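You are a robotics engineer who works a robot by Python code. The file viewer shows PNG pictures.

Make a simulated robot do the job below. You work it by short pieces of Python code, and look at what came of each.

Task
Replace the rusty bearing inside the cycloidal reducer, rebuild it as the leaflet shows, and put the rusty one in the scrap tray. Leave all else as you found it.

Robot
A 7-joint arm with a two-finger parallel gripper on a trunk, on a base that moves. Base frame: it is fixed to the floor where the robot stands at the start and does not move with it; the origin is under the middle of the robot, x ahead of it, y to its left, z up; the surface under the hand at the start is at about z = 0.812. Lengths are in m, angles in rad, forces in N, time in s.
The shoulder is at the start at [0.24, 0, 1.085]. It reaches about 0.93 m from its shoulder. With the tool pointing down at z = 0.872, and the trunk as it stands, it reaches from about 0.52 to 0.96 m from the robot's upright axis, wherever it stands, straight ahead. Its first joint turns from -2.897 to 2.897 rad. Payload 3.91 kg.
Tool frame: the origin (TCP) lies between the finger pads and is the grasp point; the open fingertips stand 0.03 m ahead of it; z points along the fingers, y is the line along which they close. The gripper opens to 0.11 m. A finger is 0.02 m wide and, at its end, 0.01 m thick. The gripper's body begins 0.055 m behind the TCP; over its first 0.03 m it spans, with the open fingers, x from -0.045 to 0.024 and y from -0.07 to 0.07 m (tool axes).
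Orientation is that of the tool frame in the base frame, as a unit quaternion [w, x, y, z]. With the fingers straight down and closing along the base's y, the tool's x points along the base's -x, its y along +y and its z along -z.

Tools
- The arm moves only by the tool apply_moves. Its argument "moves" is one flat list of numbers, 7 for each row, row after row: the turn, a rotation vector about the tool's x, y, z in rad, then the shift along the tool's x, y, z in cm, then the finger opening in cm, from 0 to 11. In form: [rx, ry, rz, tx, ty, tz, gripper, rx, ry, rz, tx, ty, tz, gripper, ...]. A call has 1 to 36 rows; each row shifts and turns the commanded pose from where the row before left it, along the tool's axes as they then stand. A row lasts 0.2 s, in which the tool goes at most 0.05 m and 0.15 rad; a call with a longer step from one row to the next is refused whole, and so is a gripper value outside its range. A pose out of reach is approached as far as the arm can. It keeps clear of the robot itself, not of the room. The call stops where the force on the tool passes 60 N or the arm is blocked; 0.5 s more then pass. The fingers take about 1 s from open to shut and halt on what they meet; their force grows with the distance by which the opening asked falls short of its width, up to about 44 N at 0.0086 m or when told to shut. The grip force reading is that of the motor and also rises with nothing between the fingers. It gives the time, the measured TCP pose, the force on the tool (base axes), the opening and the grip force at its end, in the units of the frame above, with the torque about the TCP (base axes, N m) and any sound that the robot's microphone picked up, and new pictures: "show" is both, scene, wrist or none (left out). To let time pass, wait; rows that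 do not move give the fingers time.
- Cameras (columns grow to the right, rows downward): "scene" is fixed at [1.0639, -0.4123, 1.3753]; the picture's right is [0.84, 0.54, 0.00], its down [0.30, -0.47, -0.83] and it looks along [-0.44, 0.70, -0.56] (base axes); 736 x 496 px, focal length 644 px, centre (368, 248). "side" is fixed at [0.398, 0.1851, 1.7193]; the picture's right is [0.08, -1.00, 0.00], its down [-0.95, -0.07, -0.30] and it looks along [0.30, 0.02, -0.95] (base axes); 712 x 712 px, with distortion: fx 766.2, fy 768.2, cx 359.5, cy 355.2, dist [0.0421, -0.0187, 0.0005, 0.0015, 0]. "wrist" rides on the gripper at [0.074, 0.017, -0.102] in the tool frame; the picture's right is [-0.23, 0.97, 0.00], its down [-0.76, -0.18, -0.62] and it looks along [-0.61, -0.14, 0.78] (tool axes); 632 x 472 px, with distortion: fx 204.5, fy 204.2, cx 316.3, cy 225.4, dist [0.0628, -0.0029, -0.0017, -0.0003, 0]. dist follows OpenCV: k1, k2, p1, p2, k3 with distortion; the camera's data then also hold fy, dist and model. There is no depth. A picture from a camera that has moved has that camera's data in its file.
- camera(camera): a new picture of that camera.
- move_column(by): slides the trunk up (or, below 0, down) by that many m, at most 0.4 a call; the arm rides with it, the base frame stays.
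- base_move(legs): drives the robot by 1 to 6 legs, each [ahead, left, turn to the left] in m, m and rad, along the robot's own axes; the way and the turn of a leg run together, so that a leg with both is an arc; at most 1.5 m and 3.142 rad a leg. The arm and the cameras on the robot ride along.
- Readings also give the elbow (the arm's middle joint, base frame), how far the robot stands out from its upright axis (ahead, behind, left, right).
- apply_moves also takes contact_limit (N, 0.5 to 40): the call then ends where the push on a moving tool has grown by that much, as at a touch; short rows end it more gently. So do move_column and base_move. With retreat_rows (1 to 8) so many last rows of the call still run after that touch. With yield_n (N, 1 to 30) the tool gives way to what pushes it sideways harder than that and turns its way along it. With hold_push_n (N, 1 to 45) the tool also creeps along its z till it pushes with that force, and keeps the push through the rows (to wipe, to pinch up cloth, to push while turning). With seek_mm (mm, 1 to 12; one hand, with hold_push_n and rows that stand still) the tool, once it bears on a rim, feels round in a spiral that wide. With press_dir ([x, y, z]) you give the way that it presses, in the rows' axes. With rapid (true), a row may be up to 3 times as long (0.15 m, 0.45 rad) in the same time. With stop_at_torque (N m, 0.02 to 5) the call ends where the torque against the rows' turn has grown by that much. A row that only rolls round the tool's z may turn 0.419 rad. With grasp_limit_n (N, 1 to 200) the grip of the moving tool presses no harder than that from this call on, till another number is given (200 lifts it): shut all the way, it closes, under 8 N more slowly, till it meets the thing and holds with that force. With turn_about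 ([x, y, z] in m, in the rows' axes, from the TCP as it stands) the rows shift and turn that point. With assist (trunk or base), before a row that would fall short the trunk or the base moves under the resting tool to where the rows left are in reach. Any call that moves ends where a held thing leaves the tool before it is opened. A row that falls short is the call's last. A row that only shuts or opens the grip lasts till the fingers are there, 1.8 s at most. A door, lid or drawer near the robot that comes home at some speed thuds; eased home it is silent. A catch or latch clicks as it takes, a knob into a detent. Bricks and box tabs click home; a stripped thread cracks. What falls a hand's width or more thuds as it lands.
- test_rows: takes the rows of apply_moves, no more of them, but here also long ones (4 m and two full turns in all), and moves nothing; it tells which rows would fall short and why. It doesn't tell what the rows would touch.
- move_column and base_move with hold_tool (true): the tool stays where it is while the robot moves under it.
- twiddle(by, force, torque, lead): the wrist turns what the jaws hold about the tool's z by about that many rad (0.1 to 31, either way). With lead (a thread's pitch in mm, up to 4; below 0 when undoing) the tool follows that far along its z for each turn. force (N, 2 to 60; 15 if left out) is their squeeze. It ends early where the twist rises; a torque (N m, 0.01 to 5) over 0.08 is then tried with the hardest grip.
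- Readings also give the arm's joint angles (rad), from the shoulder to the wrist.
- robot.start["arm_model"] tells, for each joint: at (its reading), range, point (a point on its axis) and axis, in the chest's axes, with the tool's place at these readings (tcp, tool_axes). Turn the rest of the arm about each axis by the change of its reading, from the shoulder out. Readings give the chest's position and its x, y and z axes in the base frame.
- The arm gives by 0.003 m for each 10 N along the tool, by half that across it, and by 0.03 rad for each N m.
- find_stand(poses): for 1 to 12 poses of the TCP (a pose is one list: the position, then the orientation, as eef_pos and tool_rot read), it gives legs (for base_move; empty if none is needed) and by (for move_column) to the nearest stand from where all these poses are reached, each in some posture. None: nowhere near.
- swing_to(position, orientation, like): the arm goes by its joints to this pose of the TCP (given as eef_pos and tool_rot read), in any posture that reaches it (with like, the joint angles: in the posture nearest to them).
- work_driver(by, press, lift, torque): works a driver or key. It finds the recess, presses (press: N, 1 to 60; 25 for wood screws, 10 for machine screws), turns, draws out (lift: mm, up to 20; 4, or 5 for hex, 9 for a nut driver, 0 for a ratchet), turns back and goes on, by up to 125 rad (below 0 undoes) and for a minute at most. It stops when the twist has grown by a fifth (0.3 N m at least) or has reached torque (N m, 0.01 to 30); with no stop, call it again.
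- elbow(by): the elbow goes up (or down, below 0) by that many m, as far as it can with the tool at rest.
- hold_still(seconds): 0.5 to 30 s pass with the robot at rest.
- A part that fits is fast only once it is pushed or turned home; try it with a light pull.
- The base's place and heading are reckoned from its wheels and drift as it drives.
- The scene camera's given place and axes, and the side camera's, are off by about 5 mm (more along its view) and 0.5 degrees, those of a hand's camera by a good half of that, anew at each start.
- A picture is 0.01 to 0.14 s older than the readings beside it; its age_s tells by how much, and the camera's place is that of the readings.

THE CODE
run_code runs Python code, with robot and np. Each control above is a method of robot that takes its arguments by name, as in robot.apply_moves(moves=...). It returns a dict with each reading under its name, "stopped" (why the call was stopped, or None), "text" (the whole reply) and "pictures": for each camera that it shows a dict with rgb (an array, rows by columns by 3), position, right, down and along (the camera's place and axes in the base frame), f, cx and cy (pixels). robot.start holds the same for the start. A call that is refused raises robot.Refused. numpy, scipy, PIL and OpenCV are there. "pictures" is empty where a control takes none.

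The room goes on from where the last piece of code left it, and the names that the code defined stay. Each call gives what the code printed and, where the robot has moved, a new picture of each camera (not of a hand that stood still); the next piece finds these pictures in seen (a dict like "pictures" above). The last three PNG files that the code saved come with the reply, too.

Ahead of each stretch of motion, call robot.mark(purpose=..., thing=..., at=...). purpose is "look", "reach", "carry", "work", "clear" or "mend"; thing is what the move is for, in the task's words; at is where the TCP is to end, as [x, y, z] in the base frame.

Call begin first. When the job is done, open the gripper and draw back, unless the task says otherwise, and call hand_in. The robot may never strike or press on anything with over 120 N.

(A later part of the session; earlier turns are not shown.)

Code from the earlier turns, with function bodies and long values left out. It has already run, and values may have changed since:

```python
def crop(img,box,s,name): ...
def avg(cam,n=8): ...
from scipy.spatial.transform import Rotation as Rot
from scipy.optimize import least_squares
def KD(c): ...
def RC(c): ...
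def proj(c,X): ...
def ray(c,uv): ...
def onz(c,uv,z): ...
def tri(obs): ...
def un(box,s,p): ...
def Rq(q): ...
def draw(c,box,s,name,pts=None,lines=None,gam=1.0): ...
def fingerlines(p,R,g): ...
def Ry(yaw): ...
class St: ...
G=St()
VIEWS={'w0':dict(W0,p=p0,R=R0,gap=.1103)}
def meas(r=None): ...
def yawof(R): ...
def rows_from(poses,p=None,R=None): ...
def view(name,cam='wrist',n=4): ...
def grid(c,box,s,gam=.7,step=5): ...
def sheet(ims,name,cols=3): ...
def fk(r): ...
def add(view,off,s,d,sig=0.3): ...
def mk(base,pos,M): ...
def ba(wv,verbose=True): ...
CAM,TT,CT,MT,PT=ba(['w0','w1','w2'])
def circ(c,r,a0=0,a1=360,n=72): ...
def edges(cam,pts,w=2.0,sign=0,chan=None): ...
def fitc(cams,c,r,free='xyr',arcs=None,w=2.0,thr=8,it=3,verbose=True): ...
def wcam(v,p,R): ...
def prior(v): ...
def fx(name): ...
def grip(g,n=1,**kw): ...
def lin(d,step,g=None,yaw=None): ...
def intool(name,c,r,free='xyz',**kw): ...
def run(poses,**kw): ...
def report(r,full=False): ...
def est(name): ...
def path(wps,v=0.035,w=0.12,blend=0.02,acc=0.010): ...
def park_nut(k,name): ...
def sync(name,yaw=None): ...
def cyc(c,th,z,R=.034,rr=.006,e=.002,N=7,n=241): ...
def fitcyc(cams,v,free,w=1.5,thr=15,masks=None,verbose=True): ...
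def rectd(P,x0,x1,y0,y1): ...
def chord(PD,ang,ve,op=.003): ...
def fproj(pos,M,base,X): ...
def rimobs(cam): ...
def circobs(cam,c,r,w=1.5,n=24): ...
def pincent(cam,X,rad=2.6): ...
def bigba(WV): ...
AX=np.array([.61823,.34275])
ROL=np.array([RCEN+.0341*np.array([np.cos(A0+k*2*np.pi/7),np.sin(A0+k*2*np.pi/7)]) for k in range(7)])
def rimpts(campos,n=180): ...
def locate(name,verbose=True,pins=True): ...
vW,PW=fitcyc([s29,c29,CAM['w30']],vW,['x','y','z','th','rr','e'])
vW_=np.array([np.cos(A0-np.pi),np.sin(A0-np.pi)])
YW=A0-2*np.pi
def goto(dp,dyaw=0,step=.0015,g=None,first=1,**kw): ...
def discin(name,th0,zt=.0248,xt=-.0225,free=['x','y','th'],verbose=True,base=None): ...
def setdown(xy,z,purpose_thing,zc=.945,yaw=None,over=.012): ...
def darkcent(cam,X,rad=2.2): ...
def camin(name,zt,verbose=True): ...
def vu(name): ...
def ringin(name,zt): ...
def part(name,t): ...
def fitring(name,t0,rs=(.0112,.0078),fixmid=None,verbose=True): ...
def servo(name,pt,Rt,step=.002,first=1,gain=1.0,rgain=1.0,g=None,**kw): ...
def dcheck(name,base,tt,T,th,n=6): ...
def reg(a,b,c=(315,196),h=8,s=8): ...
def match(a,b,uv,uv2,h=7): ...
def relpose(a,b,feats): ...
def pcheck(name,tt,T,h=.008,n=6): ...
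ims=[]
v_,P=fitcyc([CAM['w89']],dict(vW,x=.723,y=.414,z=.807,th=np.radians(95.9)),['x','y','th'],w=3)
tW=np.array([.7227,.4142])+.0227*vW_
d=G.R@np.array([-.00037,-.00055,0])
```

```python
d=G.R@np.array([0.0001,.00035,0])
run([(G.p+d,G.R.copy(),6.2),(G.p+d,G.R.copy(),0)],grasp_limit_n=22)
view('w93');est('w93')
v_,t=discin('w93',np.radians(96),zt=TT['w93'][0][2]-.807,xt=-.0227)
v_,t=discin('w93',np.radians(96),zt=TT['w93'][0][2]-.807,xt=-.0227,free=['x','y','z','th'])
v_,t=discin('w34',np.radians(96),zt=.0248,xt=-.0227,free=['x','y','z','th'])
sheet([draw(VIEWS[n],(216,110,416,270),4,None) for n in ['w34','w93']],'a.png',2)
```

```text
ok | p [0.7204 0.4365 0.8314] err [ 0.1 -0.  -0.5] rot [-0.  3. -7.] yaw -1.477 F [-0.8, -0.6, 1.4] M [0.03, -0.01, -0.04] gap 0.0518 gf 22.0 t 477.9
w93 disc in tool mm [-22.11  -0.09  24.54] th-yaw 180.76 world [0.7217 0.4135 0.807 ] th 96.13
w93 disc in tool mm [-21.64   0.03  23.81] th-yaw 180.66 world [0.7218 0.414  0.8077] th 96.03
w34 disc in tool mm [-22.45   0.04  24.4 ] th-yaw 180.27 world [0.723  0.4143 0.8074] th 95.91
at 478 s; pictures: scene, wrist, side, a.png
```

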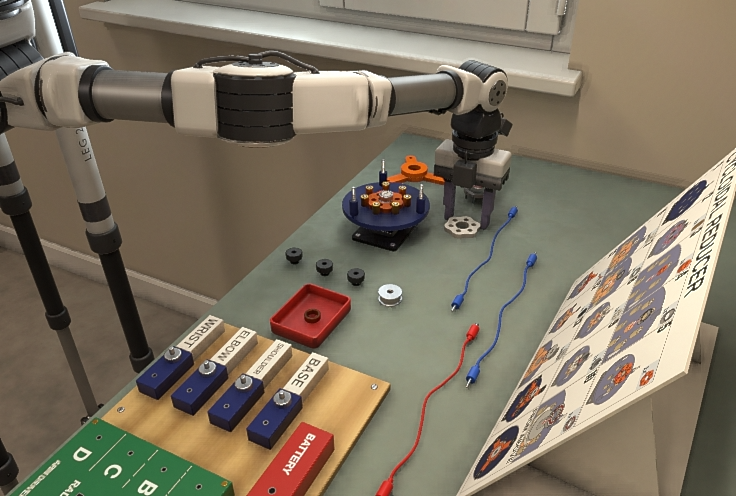

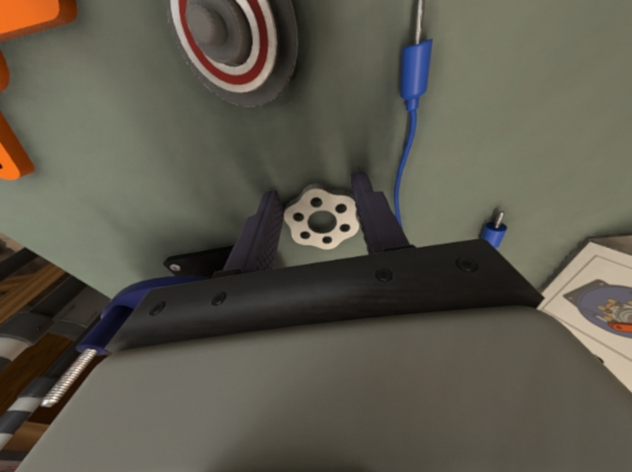

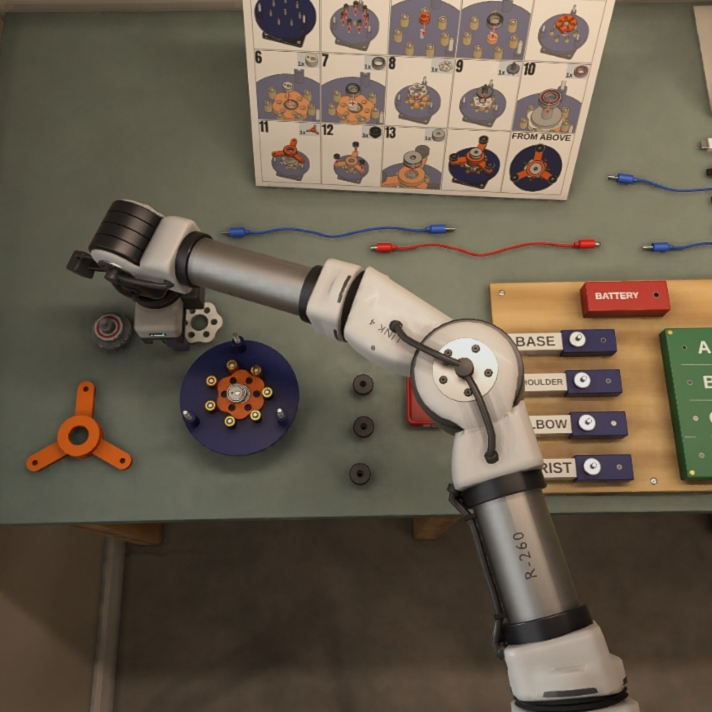

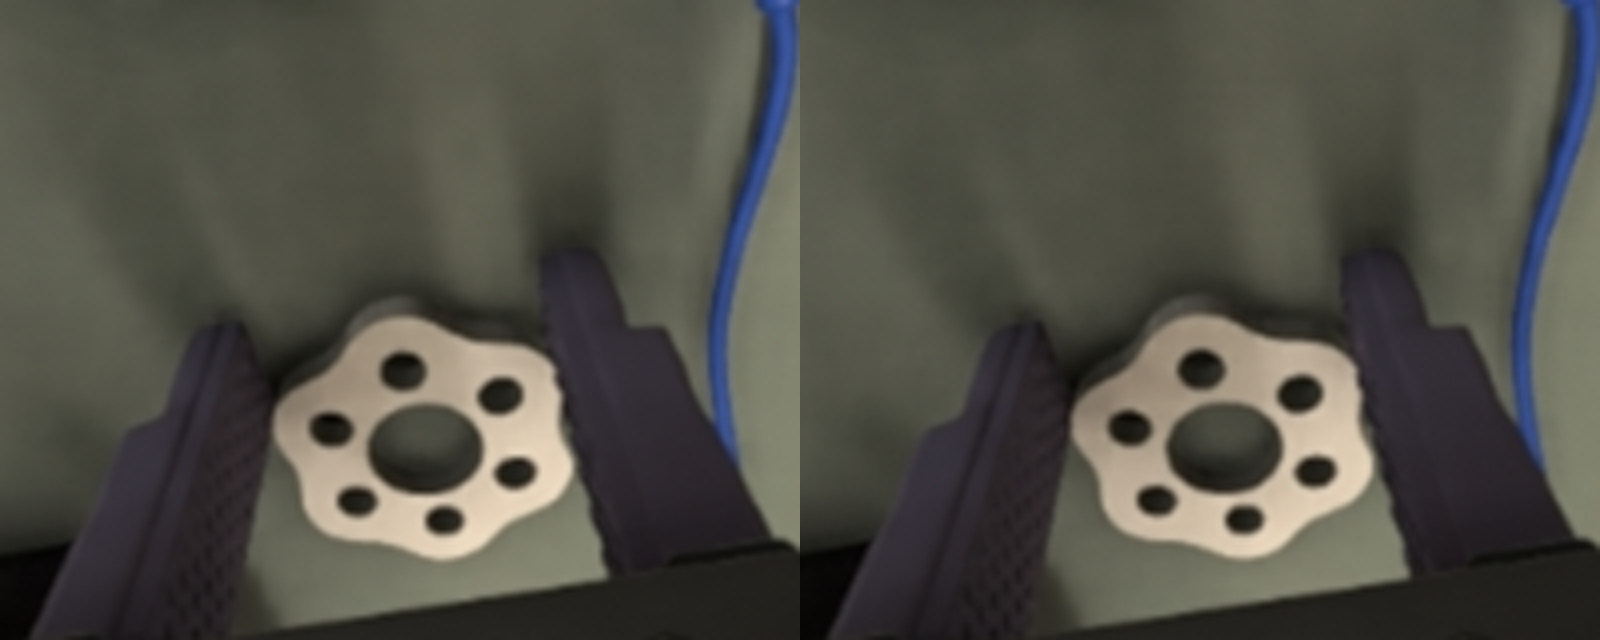

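```python
def clr(t,yaw,gap,T=np.array([.6180,.3441])):
    R=Ry(yaw); p=T-(R@t)[:2]
    out=[]
    for r_ in ROL:
        q=R[:2,:2].T@(np.array(r_)-p)
        dx=max(abs(q[0])-.010,0); dy=max(gap/2-abs(q[1]),abs(q[1])-gap/2-.010,0)
        out.append((np.round(q*1000,1).tolist(),round((np.hypot(dx,dy)-.006)*1000,2)))
    return out
print(clr(np.array([-.0227,0,.0248]),-1.474,.0512))
print(clr(np.array([-.0220,0,.0243]),-1.482,.0518))
```

```text
[([-58.2, 0.1], np.float64(48.5)), ([-45.3, 26.8], np.float64(29.33)), ([-16.5, 33.3], np.float64(0.48)), ([6.7, 14.9], np.float64(4.7)), ([6.7, -14.7], np.float64(4.91)), ([-16.5, -33.1], np.float64(0.47)), ([-45.3, -26.6], np.float64(29.32))]
[([-57.5, 0.4], np.float64(47.89)), ([-44.4, 26.9], np.float64(28.41)), ([-15.5, 33.3], np.float64(-0.49)), ([7.5, 14.7], np.float64(5.24)), ([7.2, -14.9], np.float64(4.97)), ([-16.0, -33.2], np.float64(0.04)), ([-44.8, -26.4], np.float64(28.84))]
at 478 s; pictures: none, as the robot has not moved
```

```python
robot.mark(purpose='mend',thing='white disc',at=[G.p[0],G.p[1]+.0009,G.p[2]])
d=G.R@np.array([0.0009,0,0])
R2=Rot.from_euler('z',.006).as_matrix()@G.R
run([(G.p.copy(),G.R.copy(),5.8),(G.p+d,R2,5.8),(G.p+d,R2,5.8)])
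view('w94');est('w94')
v_,t=discin('w94',np.radians(96),zt=TT['w94'][0][2]-.807,xt=-.0227)
v_,t=discin('w94',np.radians(96),zt=TT['w94'][0][2]-.807,xt=-.0227,free=['x','y','z','th'])
```

```text
ok | p [0.7213 0.4368 0.8312] err [ 1.1 -0.6 -0.7] rot [ 1.  1. -3.] yaw -1.468 F [-1.3, -0.7, -0.3] M [0.03, -0.02, -0.01] gap 0.0573 gf 0.1 t 479.1
w94 disc in tool mm [-22.55  -1.05  24.17] th-yaw 180.25 world [0.7215 0.4149 0.807 ] th 96.22
w94 disc in tool mm [-22.39  -1.01  23.94] th-yaw 180.32 world [0.7216 0.415  0.8072] th 96.29
at 479 s; pictures: scene, wrist, side
```

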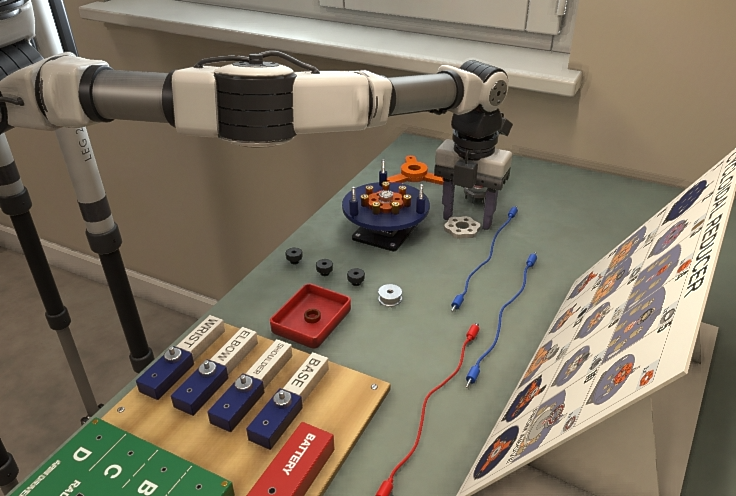

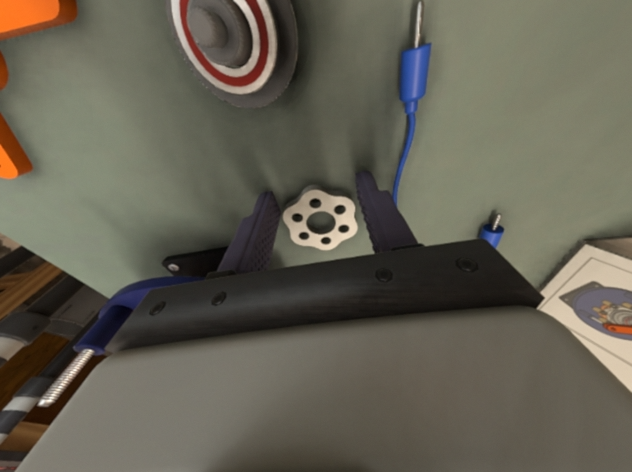

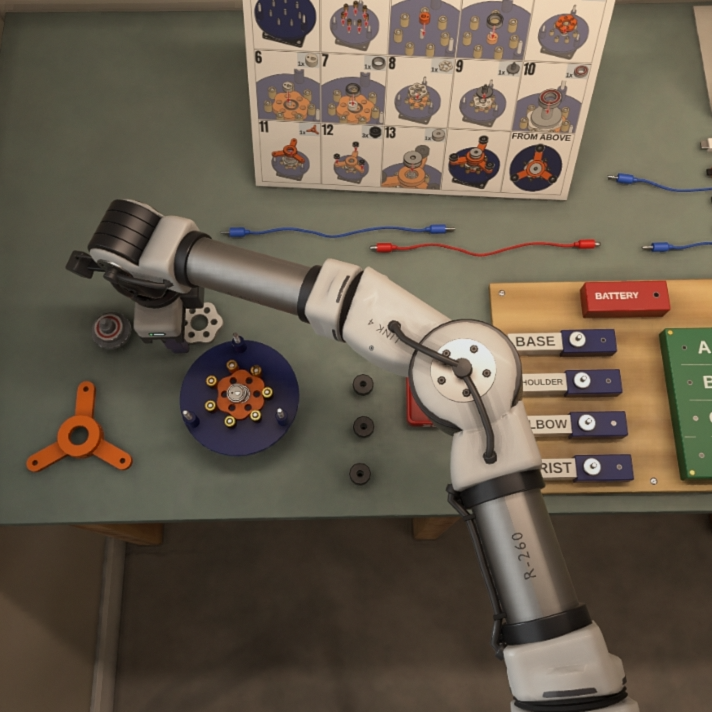

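```python
d=G.R@np.array([0.0001,-.0007,-.0004])
run([(G.p+d,G.R.copy(),5.8)])
view('w95');est('w95')
v_,t=discin('w95',np.radians(96),zt=TT['w95'][0][2]-.807,xt=-.0227)
v_,t=discin('w95',np.radians(96),zt=TT['w95'][0][2]-.807,xt=-.0227,free=['x','y','z','th'])
```

```text
ok | p [0.7212 0.4368 0.8316] err [ 1.7 -0.6 -0.7] rot [ 1.  1. -3.] yaw -1.468 F [-1.4, 0.5, 0.4] M [-0.01, 0.02, -0.03] gap 0.0573 gf 0.0 t 479.7
w95 disc in tool mm [-22.73   0.25  24.53] th-yaw 180.13 world [0.7228 0.414  0.807 ] th 96.03
w95 disc in tool mm [-22.81   0.24  24.66] th-yaw 180.14 world [0.7228 0.4139 0.8068] th 96.04
at 480 s; pictures: scene, wrist, side
```

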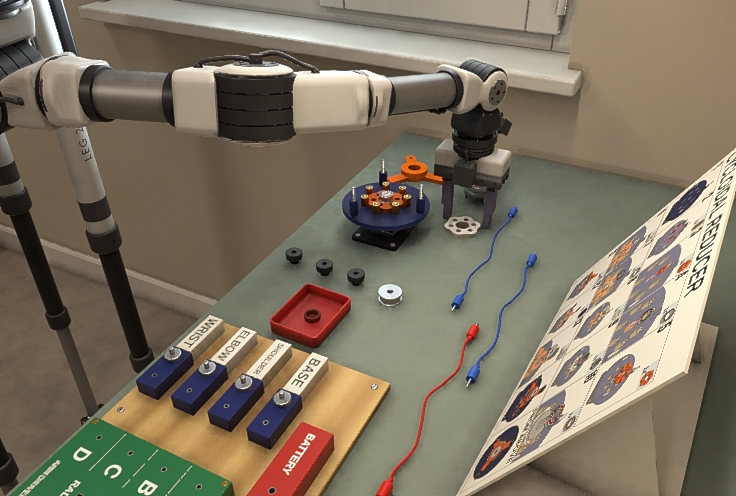

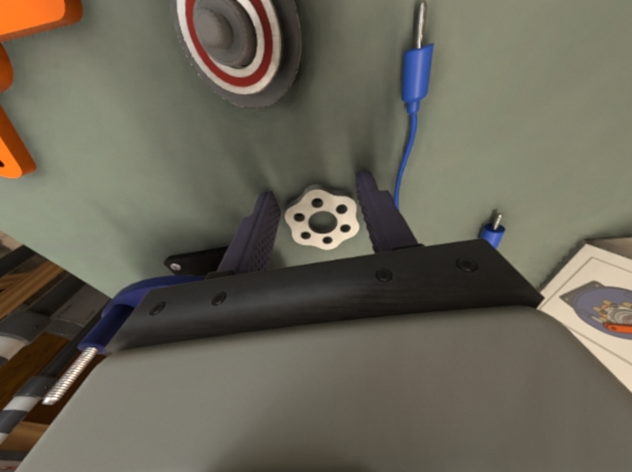

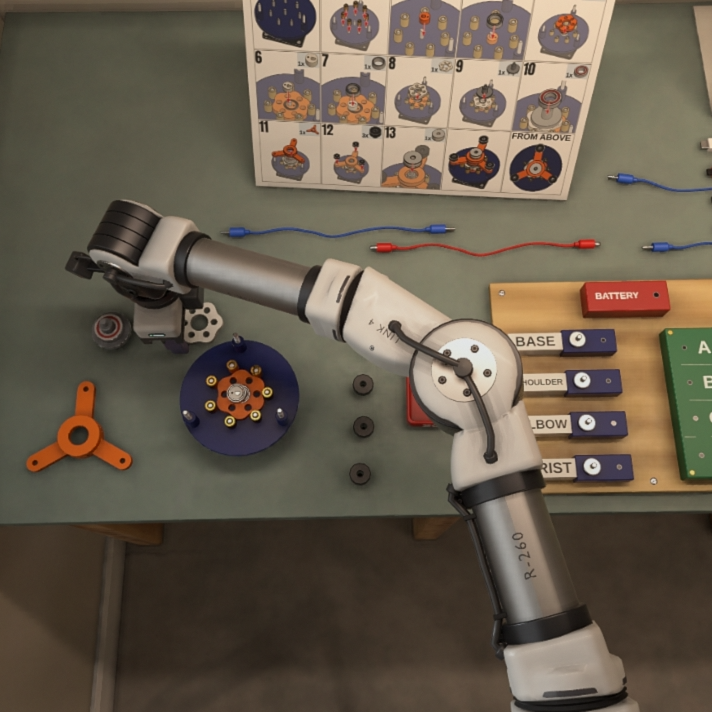

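```python
grip(0,grasp_limit_n=22)
view('w96');est('w96')
v_,t=discin('w96',np.radians(96),zt=TT['w96'][0][2]-.807,xt=-.0227)
v_,t2=discin('w96',np.radians(96),zt=TT['w96'][0][2]-.807,xt=-.0227,free=['x','y','z','th'])
print(clr(t,np.radians(95.85)-(v_['th']-yawof(TT['w96'][1])),G.last['finger_gap']))
sheet([draw(VIEWS[n],(216,110,416,270),4,None) for n in ['w34','w96']],'a.png',2)
```

```text
ok | p [0.7213 0.4368 0.8316] err [ 1.8 -0.6 -0.7] rot [ 1.  1. -3.] yaw -1.468 F [1.0, 0.4, 0.3] M [0.02, 0.0, 0.0] gap 0.0512 gf 15.9 t 480.4
    ['mean force: [0.08, 0.1, 0.31]']
w96 disc in tool mm [-22.24   0.07  24.58] th-yaw 180.32 world [0.7226 0.4144 0.807 ] th 96.22
w96 disc in tool mm [-22.46   0.01  24.92] th-yaw 180.40 world [0.7226 0.4142 0.8066] th 96.30
[([-57.7, 0.2], np.float64(48.04)), ([-44.8, 26.9], np.float64(28.83)), ([-16.0, 33.4], np.float64(-0.03)), ([7.1, 14.9], np.float64(4.69)), ([7.1, -14.7], np.float64(4.92)), ([-16.1, -33.1], np.float64(0.07)), ([-44.9, -26.5], np.float64(28.91))]
at 480 s; pictures: scene, wrist, side, a.png
```

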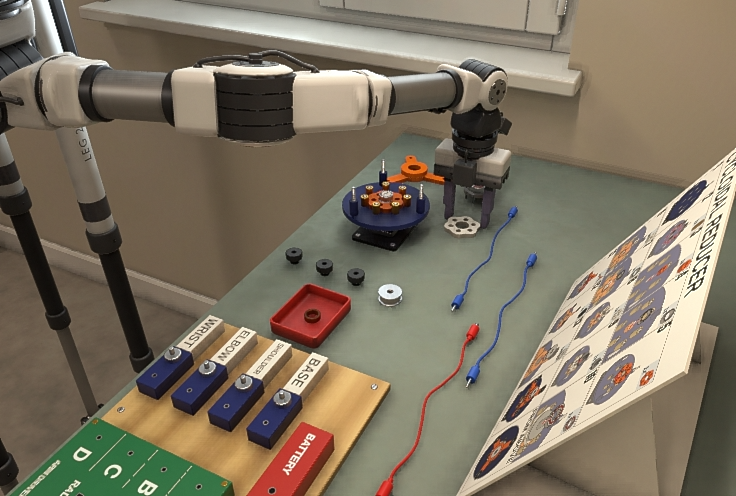

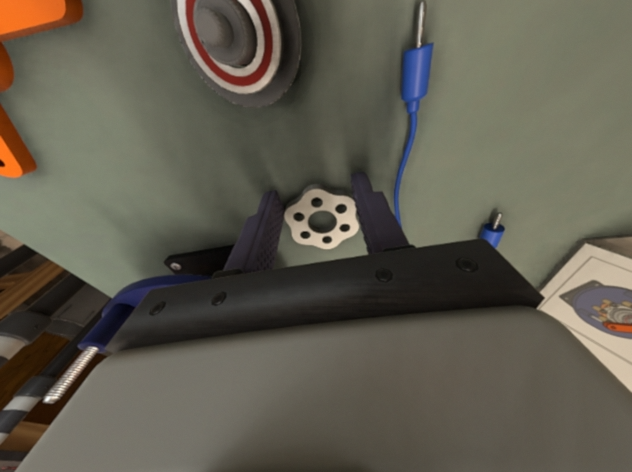

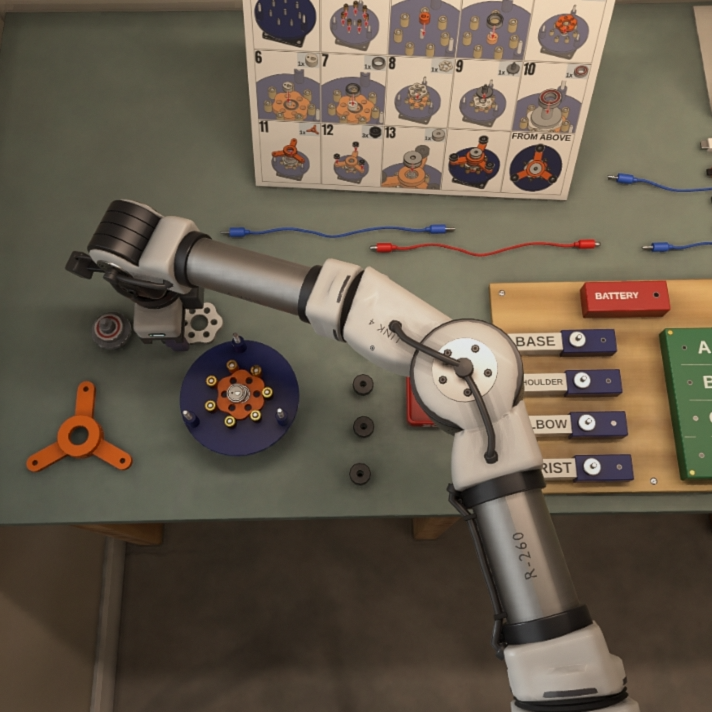

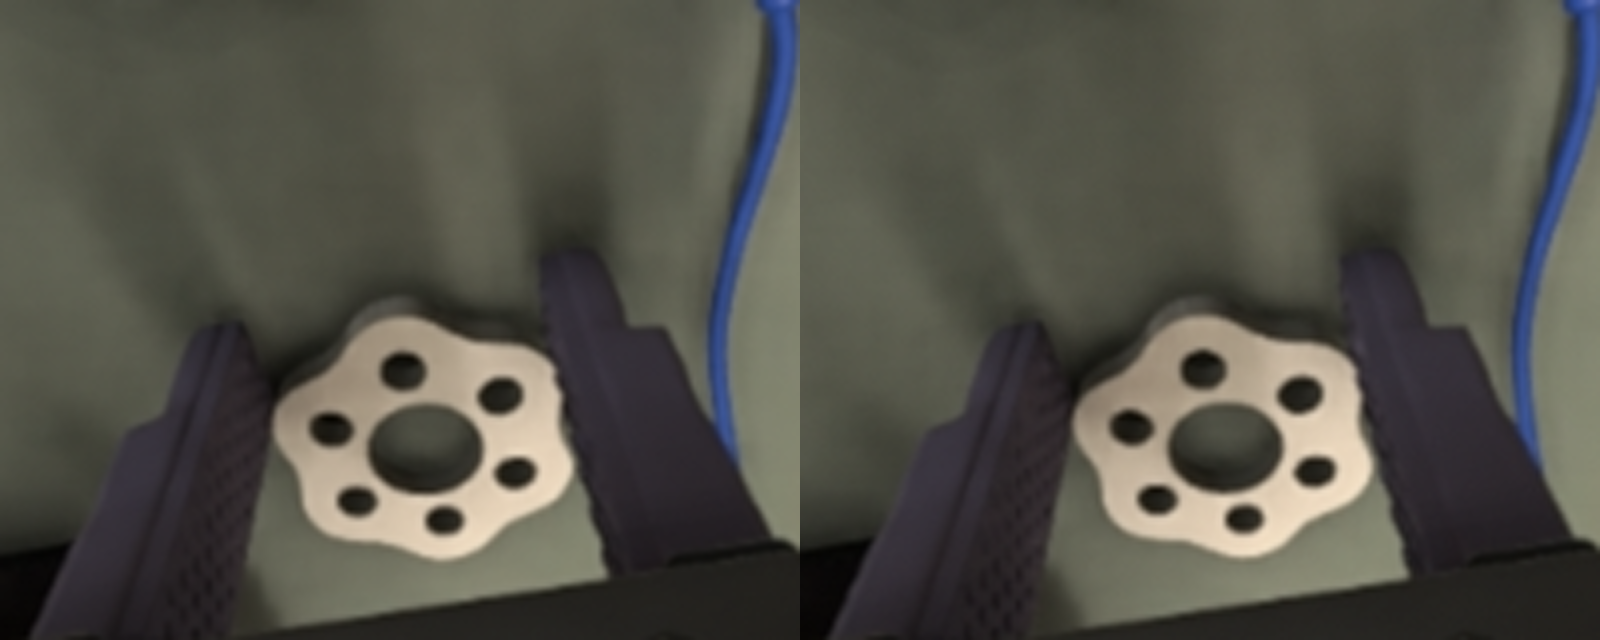

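```python
tt=np.array([-.0224,.00005,.0247]); TW=np.array([.6179,.3441]); thW=np.radians(95.85)
yw=thW-np.radians(180.33)+.002
tp=TW-(Ry(yw)@tt)[:2]; print(tp,yw)
robot.mark(purpose='carry',thing='white disc',at=[*tp,.8937])
run(path([((*G.p[:2],.945),None,None),((*tp,.945),yw,None),((*tp,.9065),None,None)],blend=.018,acc=.007,v=.028))
e,dth,zb=dcheck('w97',vW,tt,TW,thW)
discin('w97',thW,zt=.0247,xt=-.0224,free=['x','y','z','th'])
dcheck_ref=discin('w33',thW,zt=.0248,xt=-.0227)
sheet([draw(VIEWS[n],(216,110,416,270),4,None) for n in ['w33','w97']],'a.png',2)
```

```text
[0.6157 0.3664] -1.4724541520848098
ok | p [0.6161 0.3654 0.9062] err [ 0.4 -1.  -0.3] rot [ 1.  1. -2.] yaw -1.475 F [-0.2, 1.4, 0.0] M [0.02, -0.02, 0.0] gap 0.0512 gf 21.1 t 483.6
w97 true p [0.6155 0.3668 0.9061] tip-AX mm [-2.76 24.08] corr [-0.3  0.9  0.1 -0.9  0.   0. ] vs cmd [-0.18  0.4  -0.44] tilt [0.  1.5] yaw -1.4731 n 122 1
w97 disc in tool mm [-22.41   0.02  24.7 ] th-yaw 180.34 world [0.6177 0.3445 0.8813] th 95.94
   need mm [ 0.22 -0.43] dth deg -0.09 bottom 0.8733
w97 disc in tool mm [-22.24   0.06  24.46] th-yaw 180.35 world [0.6177 0.3447 0.8816] th 95.95
w33 disc in tool mm [-22.81  -0.1   24.8 ] th-yaw 180.26 world [0.6175 0.3444 0.8821] th 95.82
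at 484 s; pictures: scene, wrist, side, a.png
```

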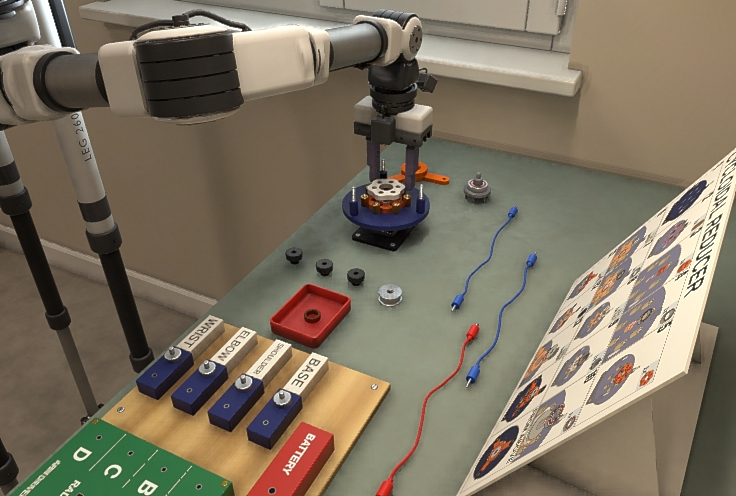

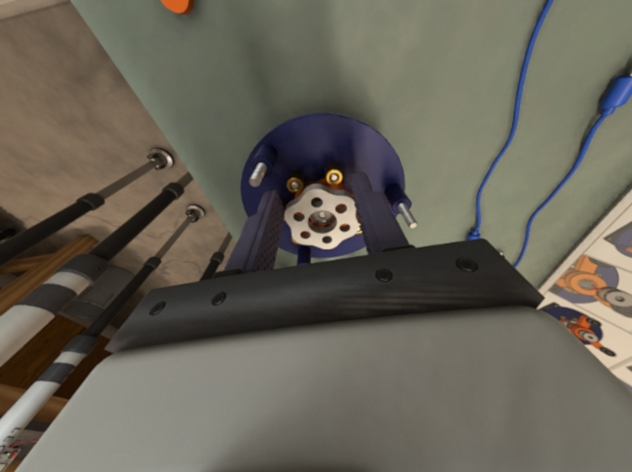

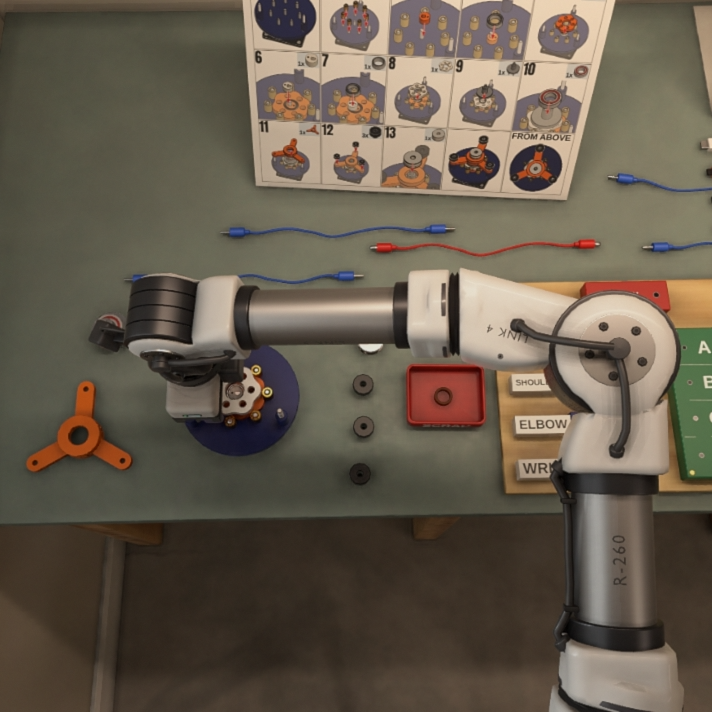

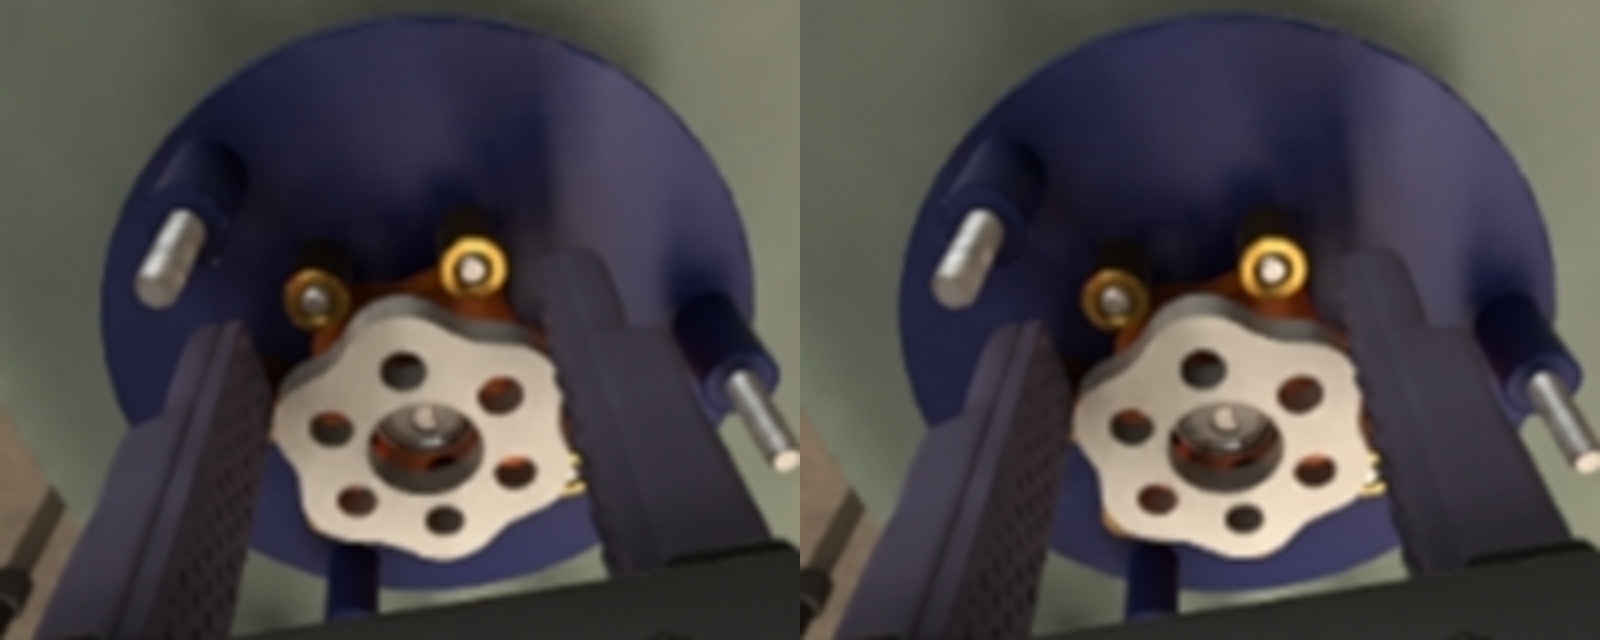

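```python
goto([e[0]*.5,e[1]*.5,.8702-zb],step=.0016,contact_limit=2.5)
e,dth,zb=dcheck('w98',vW,tt,TW,thW)
```

```text
ok | p [0.616  0.3654 0.9036] err [ 0.2 -0.8  0.2] rot [ 1.  1. -2.] yaw -1.475 F [0.0, 0.1, -0.6] M [0.0, 0.01, 0.0] gap 0.0512 gf 21.1 t 484.4
w98 true p [0.6156 0.3665 0.903 ] tip-AX mm [-2.64 23.79] corr [ 0.1  0.9  0.  -0.5 -0.2 -0.1] vs cmd [-0.18  0.31 -0.33] tilt [0.2 1.7] yaw -1.4735 n 110 2
w98 disc in tool mm [-22.4    0.03  24.7 ] th-yaw 180.30 world [0.6178 0.3442 0.8783] th 95.87
   need mm [ 0.11 -0.14] dth deg -0.02 bottom 0.8703
at 484 s; pictures: scene, wrist, side
```

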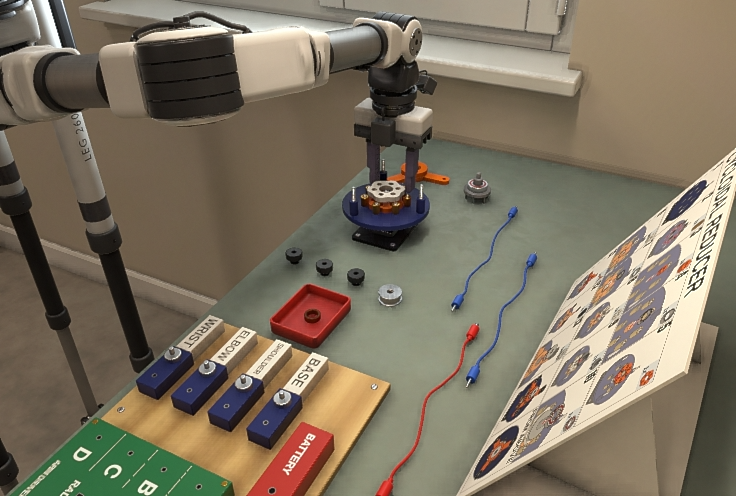

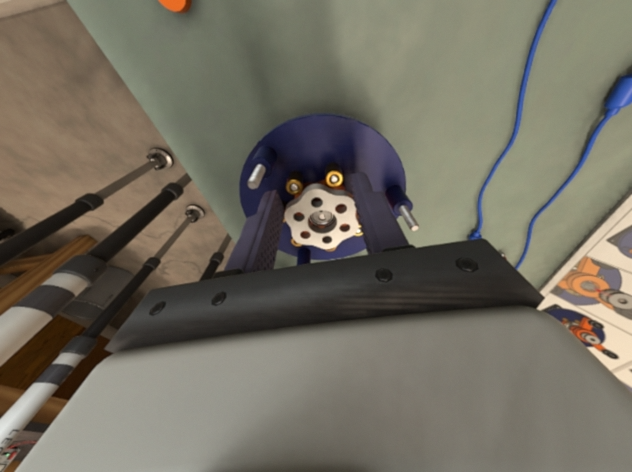

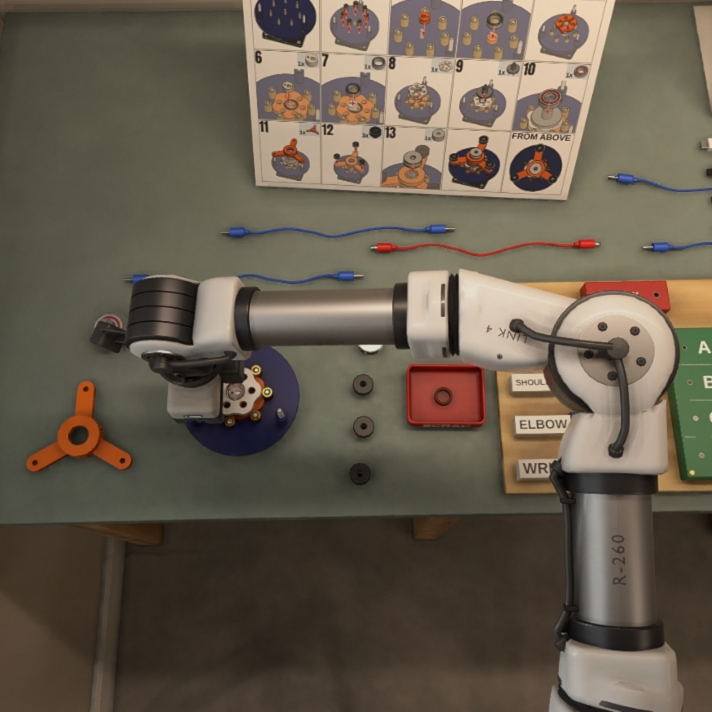

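```python
goto([0,0,-.0035],step=.0007,contact_limit=2.0)
e,dth,zb=dcheck('w99',vW,tt,TW,thW)
v_,t=discin('w99',thW,zt=.0247,xt=-.0224,free=['x','y','z','th'])
if not G.last['stopped'] and abs(t[2]-.0246)<.0006:
    goto([0,0,.8606-zb],step=.0008,contact_limit=2.5)
    e,dth,zb=dcheck('w100',vW,tt,TW,thW)
    v_,t=discin('w100',thW,zt=.0247,xt=-.0224,free=['x','y','z','th'])
    sheet([draw(VIEWS[n],(216,110,416,270),4,None) for n in ['w32','w100']],'a.png',2)
else:
    sheet([draw(VIEWS[n],(216,110,416,270),4,None) for n in ['w98','w99']],'a.png',2)
```

```text
STOP | p [0.6164 0.3655 0.9005] err [ 0.6 -0.7 -0. ] rot [ 1.  1. -2.] yaw -1.475 F [0.1, 0.2, 0.1] M [0.02, -0.03, 0.0] gap 0.0512 gf 20.5 t 486.1
    ["stopped in row 5: the force on the tool changed by as much as was asked; the commanded pose now lies on the row's line, as far along as the tool got"]
w99 true p [0.6158 0.3662 0.8999] tip-AX mm [-2.45 23.51] corr [-0.2  0.7 -0.3 -0.5 -0.1 -0.1] vs cmd [-0.01  0.04 -0.57] tilt [0.7 1.6] yaw -1.4733 n 98 2
w99 disc in tool mm [-21.97  -0.03  24.7 ] th-yaw 179.62 world [0.6179 0.3444 0.8752] th 95.21
   need mm [ 0.01 -0.29] dth deg 0.64 bottom 0.8672
w99 disc in tool mm [-21.3    0.17  23.39] th-yaw 179.75 world [0.618  0.3451 0.8765] th 95.34
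at 486 s; pictures: scene, wrist, side, a.png
```

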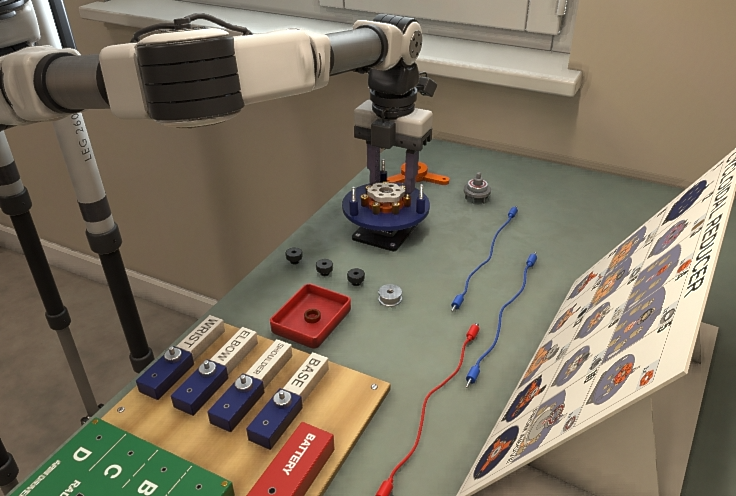

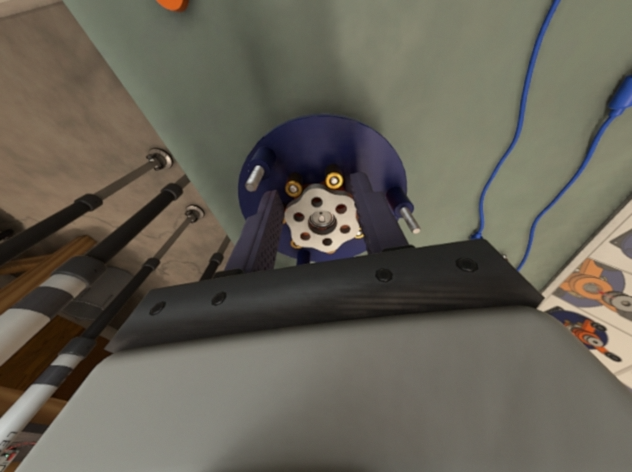

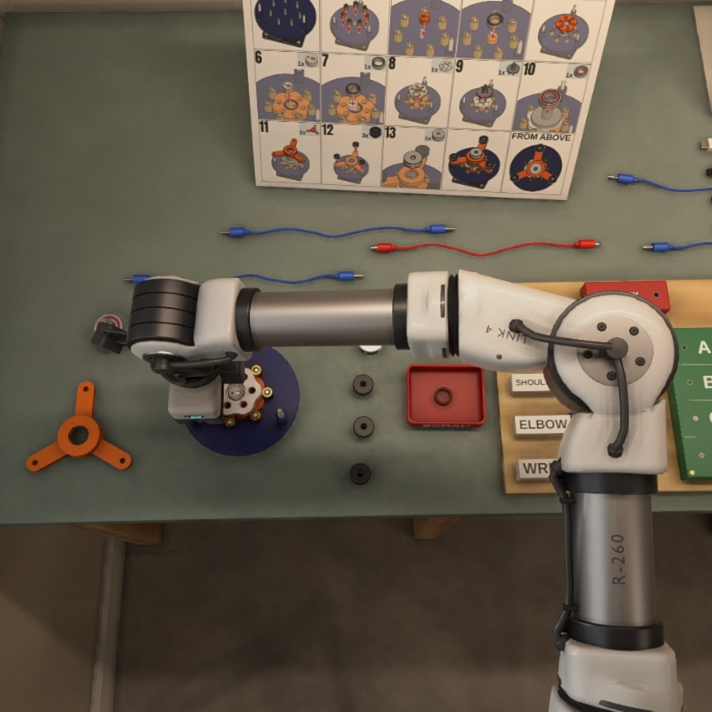

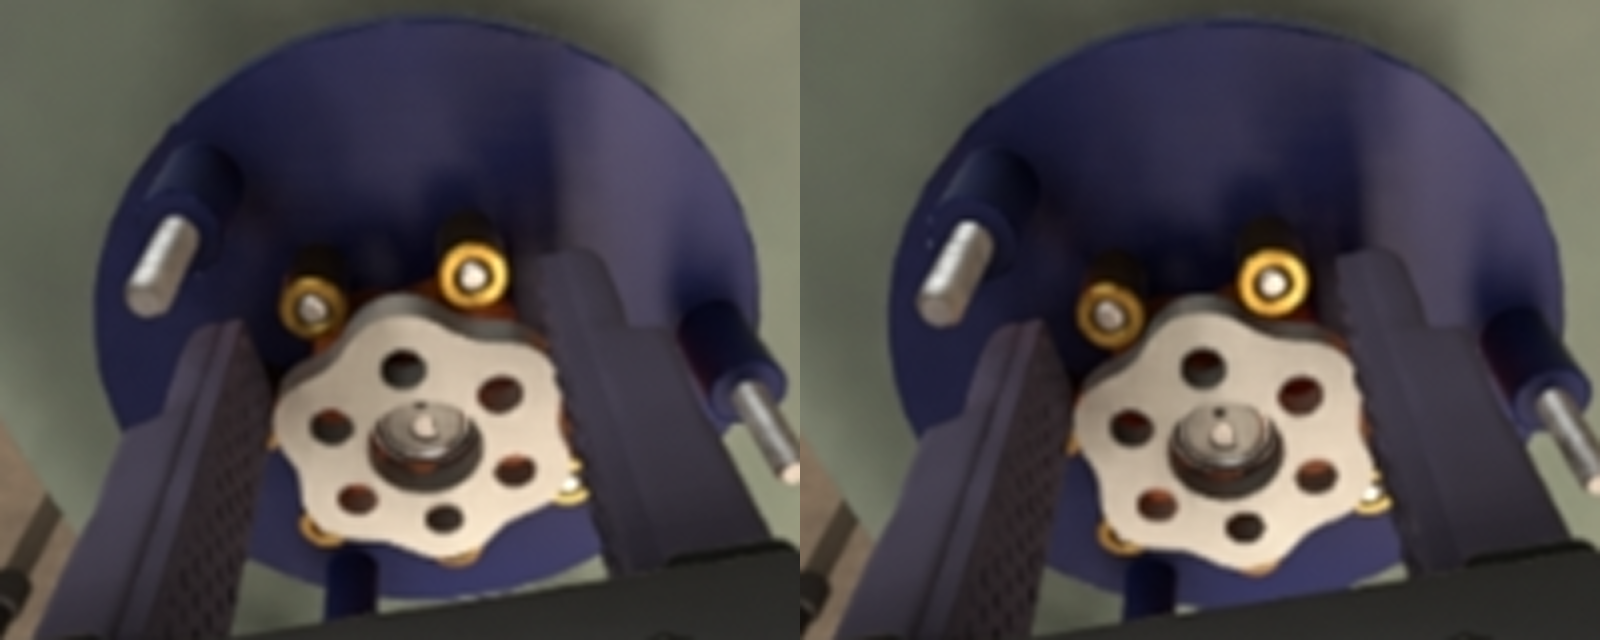

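```python
def disc6(name,x0=None,verbose=True,pivot=True):
    """disc pose in tool: top-centre t, rotation (rx,ry about tool axes), th-yaw"""
    p,R=TT[name];cam=CAM[name]
    P0=cyc([0,0],0.,0.,rr=vW['rr'],e=vW['e'])
    def pts(x,L=P0):
        # local frame: z up (= -tool z), x along th
        Q=Rot.from_rotvec([x[3],x[4],0]).as_matrix()@np.diag([1,-1,-1.])@Rot.from_euler('z',x[5]).as_matrix()
        return (L@Q.T+x[:3])@R.T+p
    x=np.array([-.0224,0,.0247,0,0,0.005]) if x0 is None else np.array(x0)
    for k in range(5):
        e,nr,g=edges(cam,pts(x),2.5 if k==0 else 1.0); ok=g>15
        f=lambda x:((proj(cam,pts(x))-e)*nr).sum(1)[ok]
        s=least_squares(f,x,x_scale=[.001]*3+[.03]*3,loss='cauchy',f_scale=.2);x=s.x
    if verbose: print(name,'t',(x[:3]*1000).round(2),'rx,ry,rz deg',np.degrees(x[3:]).round(2),'med',np.median(abs(s.fun)).round(3),'centre',pts(x,np.zeros((1,3)))[0])
    return x,pts
for n in ['w97','w98','w99']: x,pts=disc6(n)
draw(CAM['w99'],(266,160,376,270),9,'a.png',lines=[pts(x)])
```

```text
w97 t [-22.21   0.08  24.41] rx,ry,rz deg [ 0.04 -0.02  0.35] med 0.098 centre [0.6177 0.3447 0.8816]
w98 t [-22.26   0.07  24.49] rx,ry,rz deg [-0.06 -0.03  0.31] med 0.1 centre [0.6178 0.3444 0.8785]
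w99 t [-22.26   0.05  23.42] rx,ry,rz deg [-0.04 -4.91  0.34] med 0.1 centre [0.618  0.3441 0.8765]
at 486 s; pictures: a.png
```

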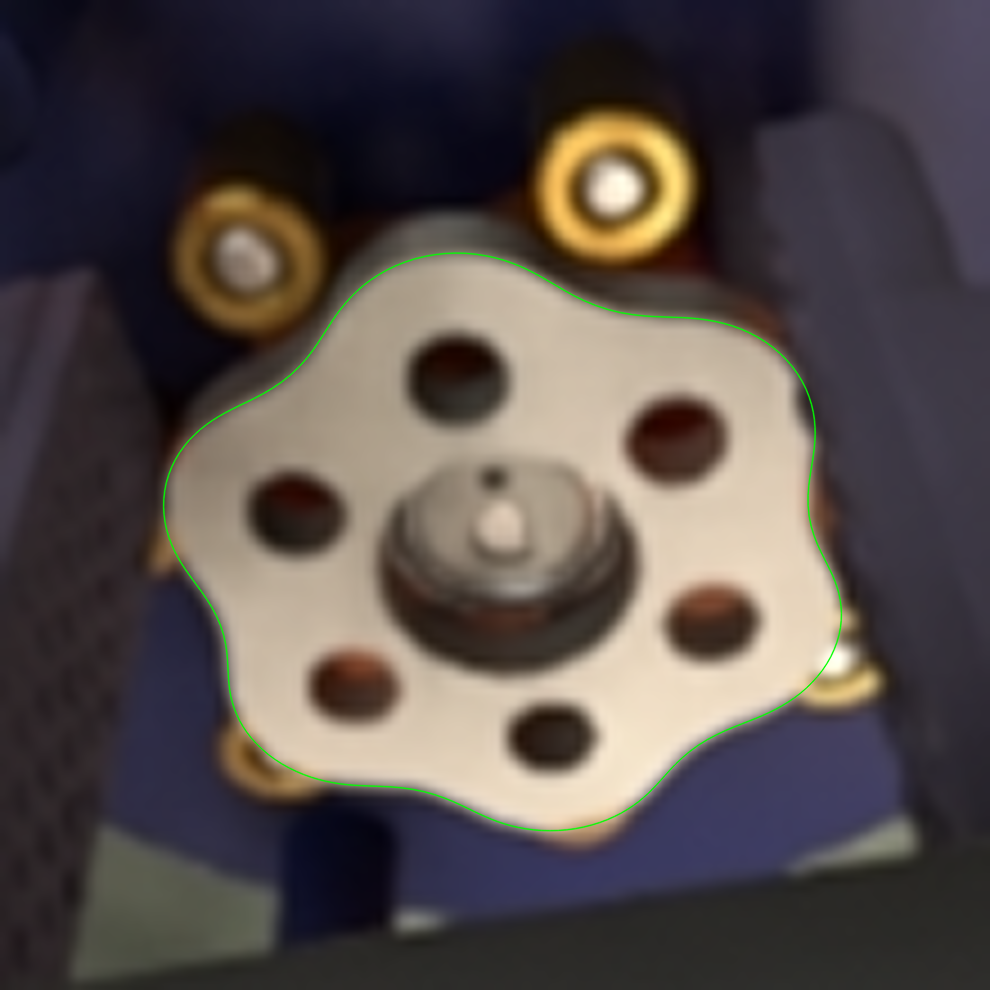

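```python
for n in ['w90','w89','w36','w91']:
    if n not in TT: locate(n)
for n in ['w90','w36']:
    print(n)
    for r0 in [.0112,.0100,.0088,.0078]:
        fitc([CAM[n]],[.6179,.3441,.869],r0,'xyr',w=.9)
print('hole');
for n in ['w35','w95']:
    v_,t=discin(n,np.radians(96),zt=TT[n][0][2]-.807,xt=-.0227)
    fitc([CAM[n]],[v_['x'],v_['y'],.807],.0113,'xyr',w=1.2)
print('rollers')
for n in ['w90','w36']:
    for r_ in ROL:
        c,r=fitc([CAM[n]],[*r_,.869],.0059,'xyr',w=1.2,verbose=False)
        print(n,np.round(r_,4),((c[:2]-r_)*1000).round(2),round(r*1000,2), 'R %.2f'%(np.linalg.norm(c[:2]-AX)*1000))
sheet([draw(CAM[n],(256,130,386,250),7,None,lines=[circ([.6179,.3441,.869],.0112)]+[circ([*r_,.869],.006) for r_ in ROL]) for n in ['w90','w36']],'a.png',2)
```

```text
w90
circle [0.6177 0.3441 0.869 ] r 0.01135 med px 0.19 n 67
circle [0.6178 0.3439 0.869 ] r 0.01004 med px 0.10 n 65
circle [0.6179 0.3439 0.869 ] r 0.00892 med px 0.09 n 71
circle [0.6186 0.3444 0.869 ] r 0.00774 med px 0.10 n 37
w36
circle [0.6177 0.3445 0.869 ] r 0.01125 med px 0.11 n 62
circle [0.6177 0.3443 0.869 ] r 0.01002 med px 0.10 n 55
circle [0.6177 0.3443 0.869 ] r 0.00891 med px 0.10 n 58
circle [0.6177 0.3447 0.869 ] r 0.00704 med px 0.10 n 65
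hole
w35 disc in tool mm [-22.76  -0.05  24.85] th-yaw 180.26 world [0.723 0.414 0.807] th 95.91
circle [0.723  0.4141 0.807 ] r 0.01127 med px 0.00 n 72
w95 disc in tool mm [-22.73   0.25  24.53] th-yaw 180.13 world [0.7228 0.414  0.807 ] th 96.03
circle [0.7228 0.4141 0.807 ] r 0.01123 med px 0.00 n 72
rollers
w90 [0.6215 0.3088] [-0.42 -0.84] 5.85 R 34.90
w90 [0.6468 0.3242] [-9.09 -4.45] 17.04 R 30.18
w90 [0.6506 0.3535] [ 0.41 -0.21] 5.76 R 34.42
w90 [0.63   0.3748] [0.02 0.06] 5.99 R 34.16
w90 [0.6005 0.3719] [-0.05  0.07] 6.11 R 34.18
w90 [0.5844 0.3471] [-0.77  0.36] 5.95 R 34.91
w90 [0.5937 0.319 ] [0.64 0.27] 5.64 R 33.45
w36 [0.6215 0.3088] [-0.39 -0.81] 5.87 R 34.88
w36 [0.6468 0.3242] [-4.63 -0.36] 11.7 R 30.54
w36 [0.6506 0.3535] [-0.06 -0.24] 5.78 R 33.97
w36 [0.63   0.3748] [0.02 0.15] 5.93 R 34.25
w36 [0.6005 0.3719] [0.04 0.06] 6.08 R 34.13
w36 [0.5844 0.3471] [-0.29  0.18] 5.96 R 34.41
w36 [0.5937 0.319 ] [ 0.29 -0.88] 5.79 R 34.51
at 486 s; pictures: a.png
```

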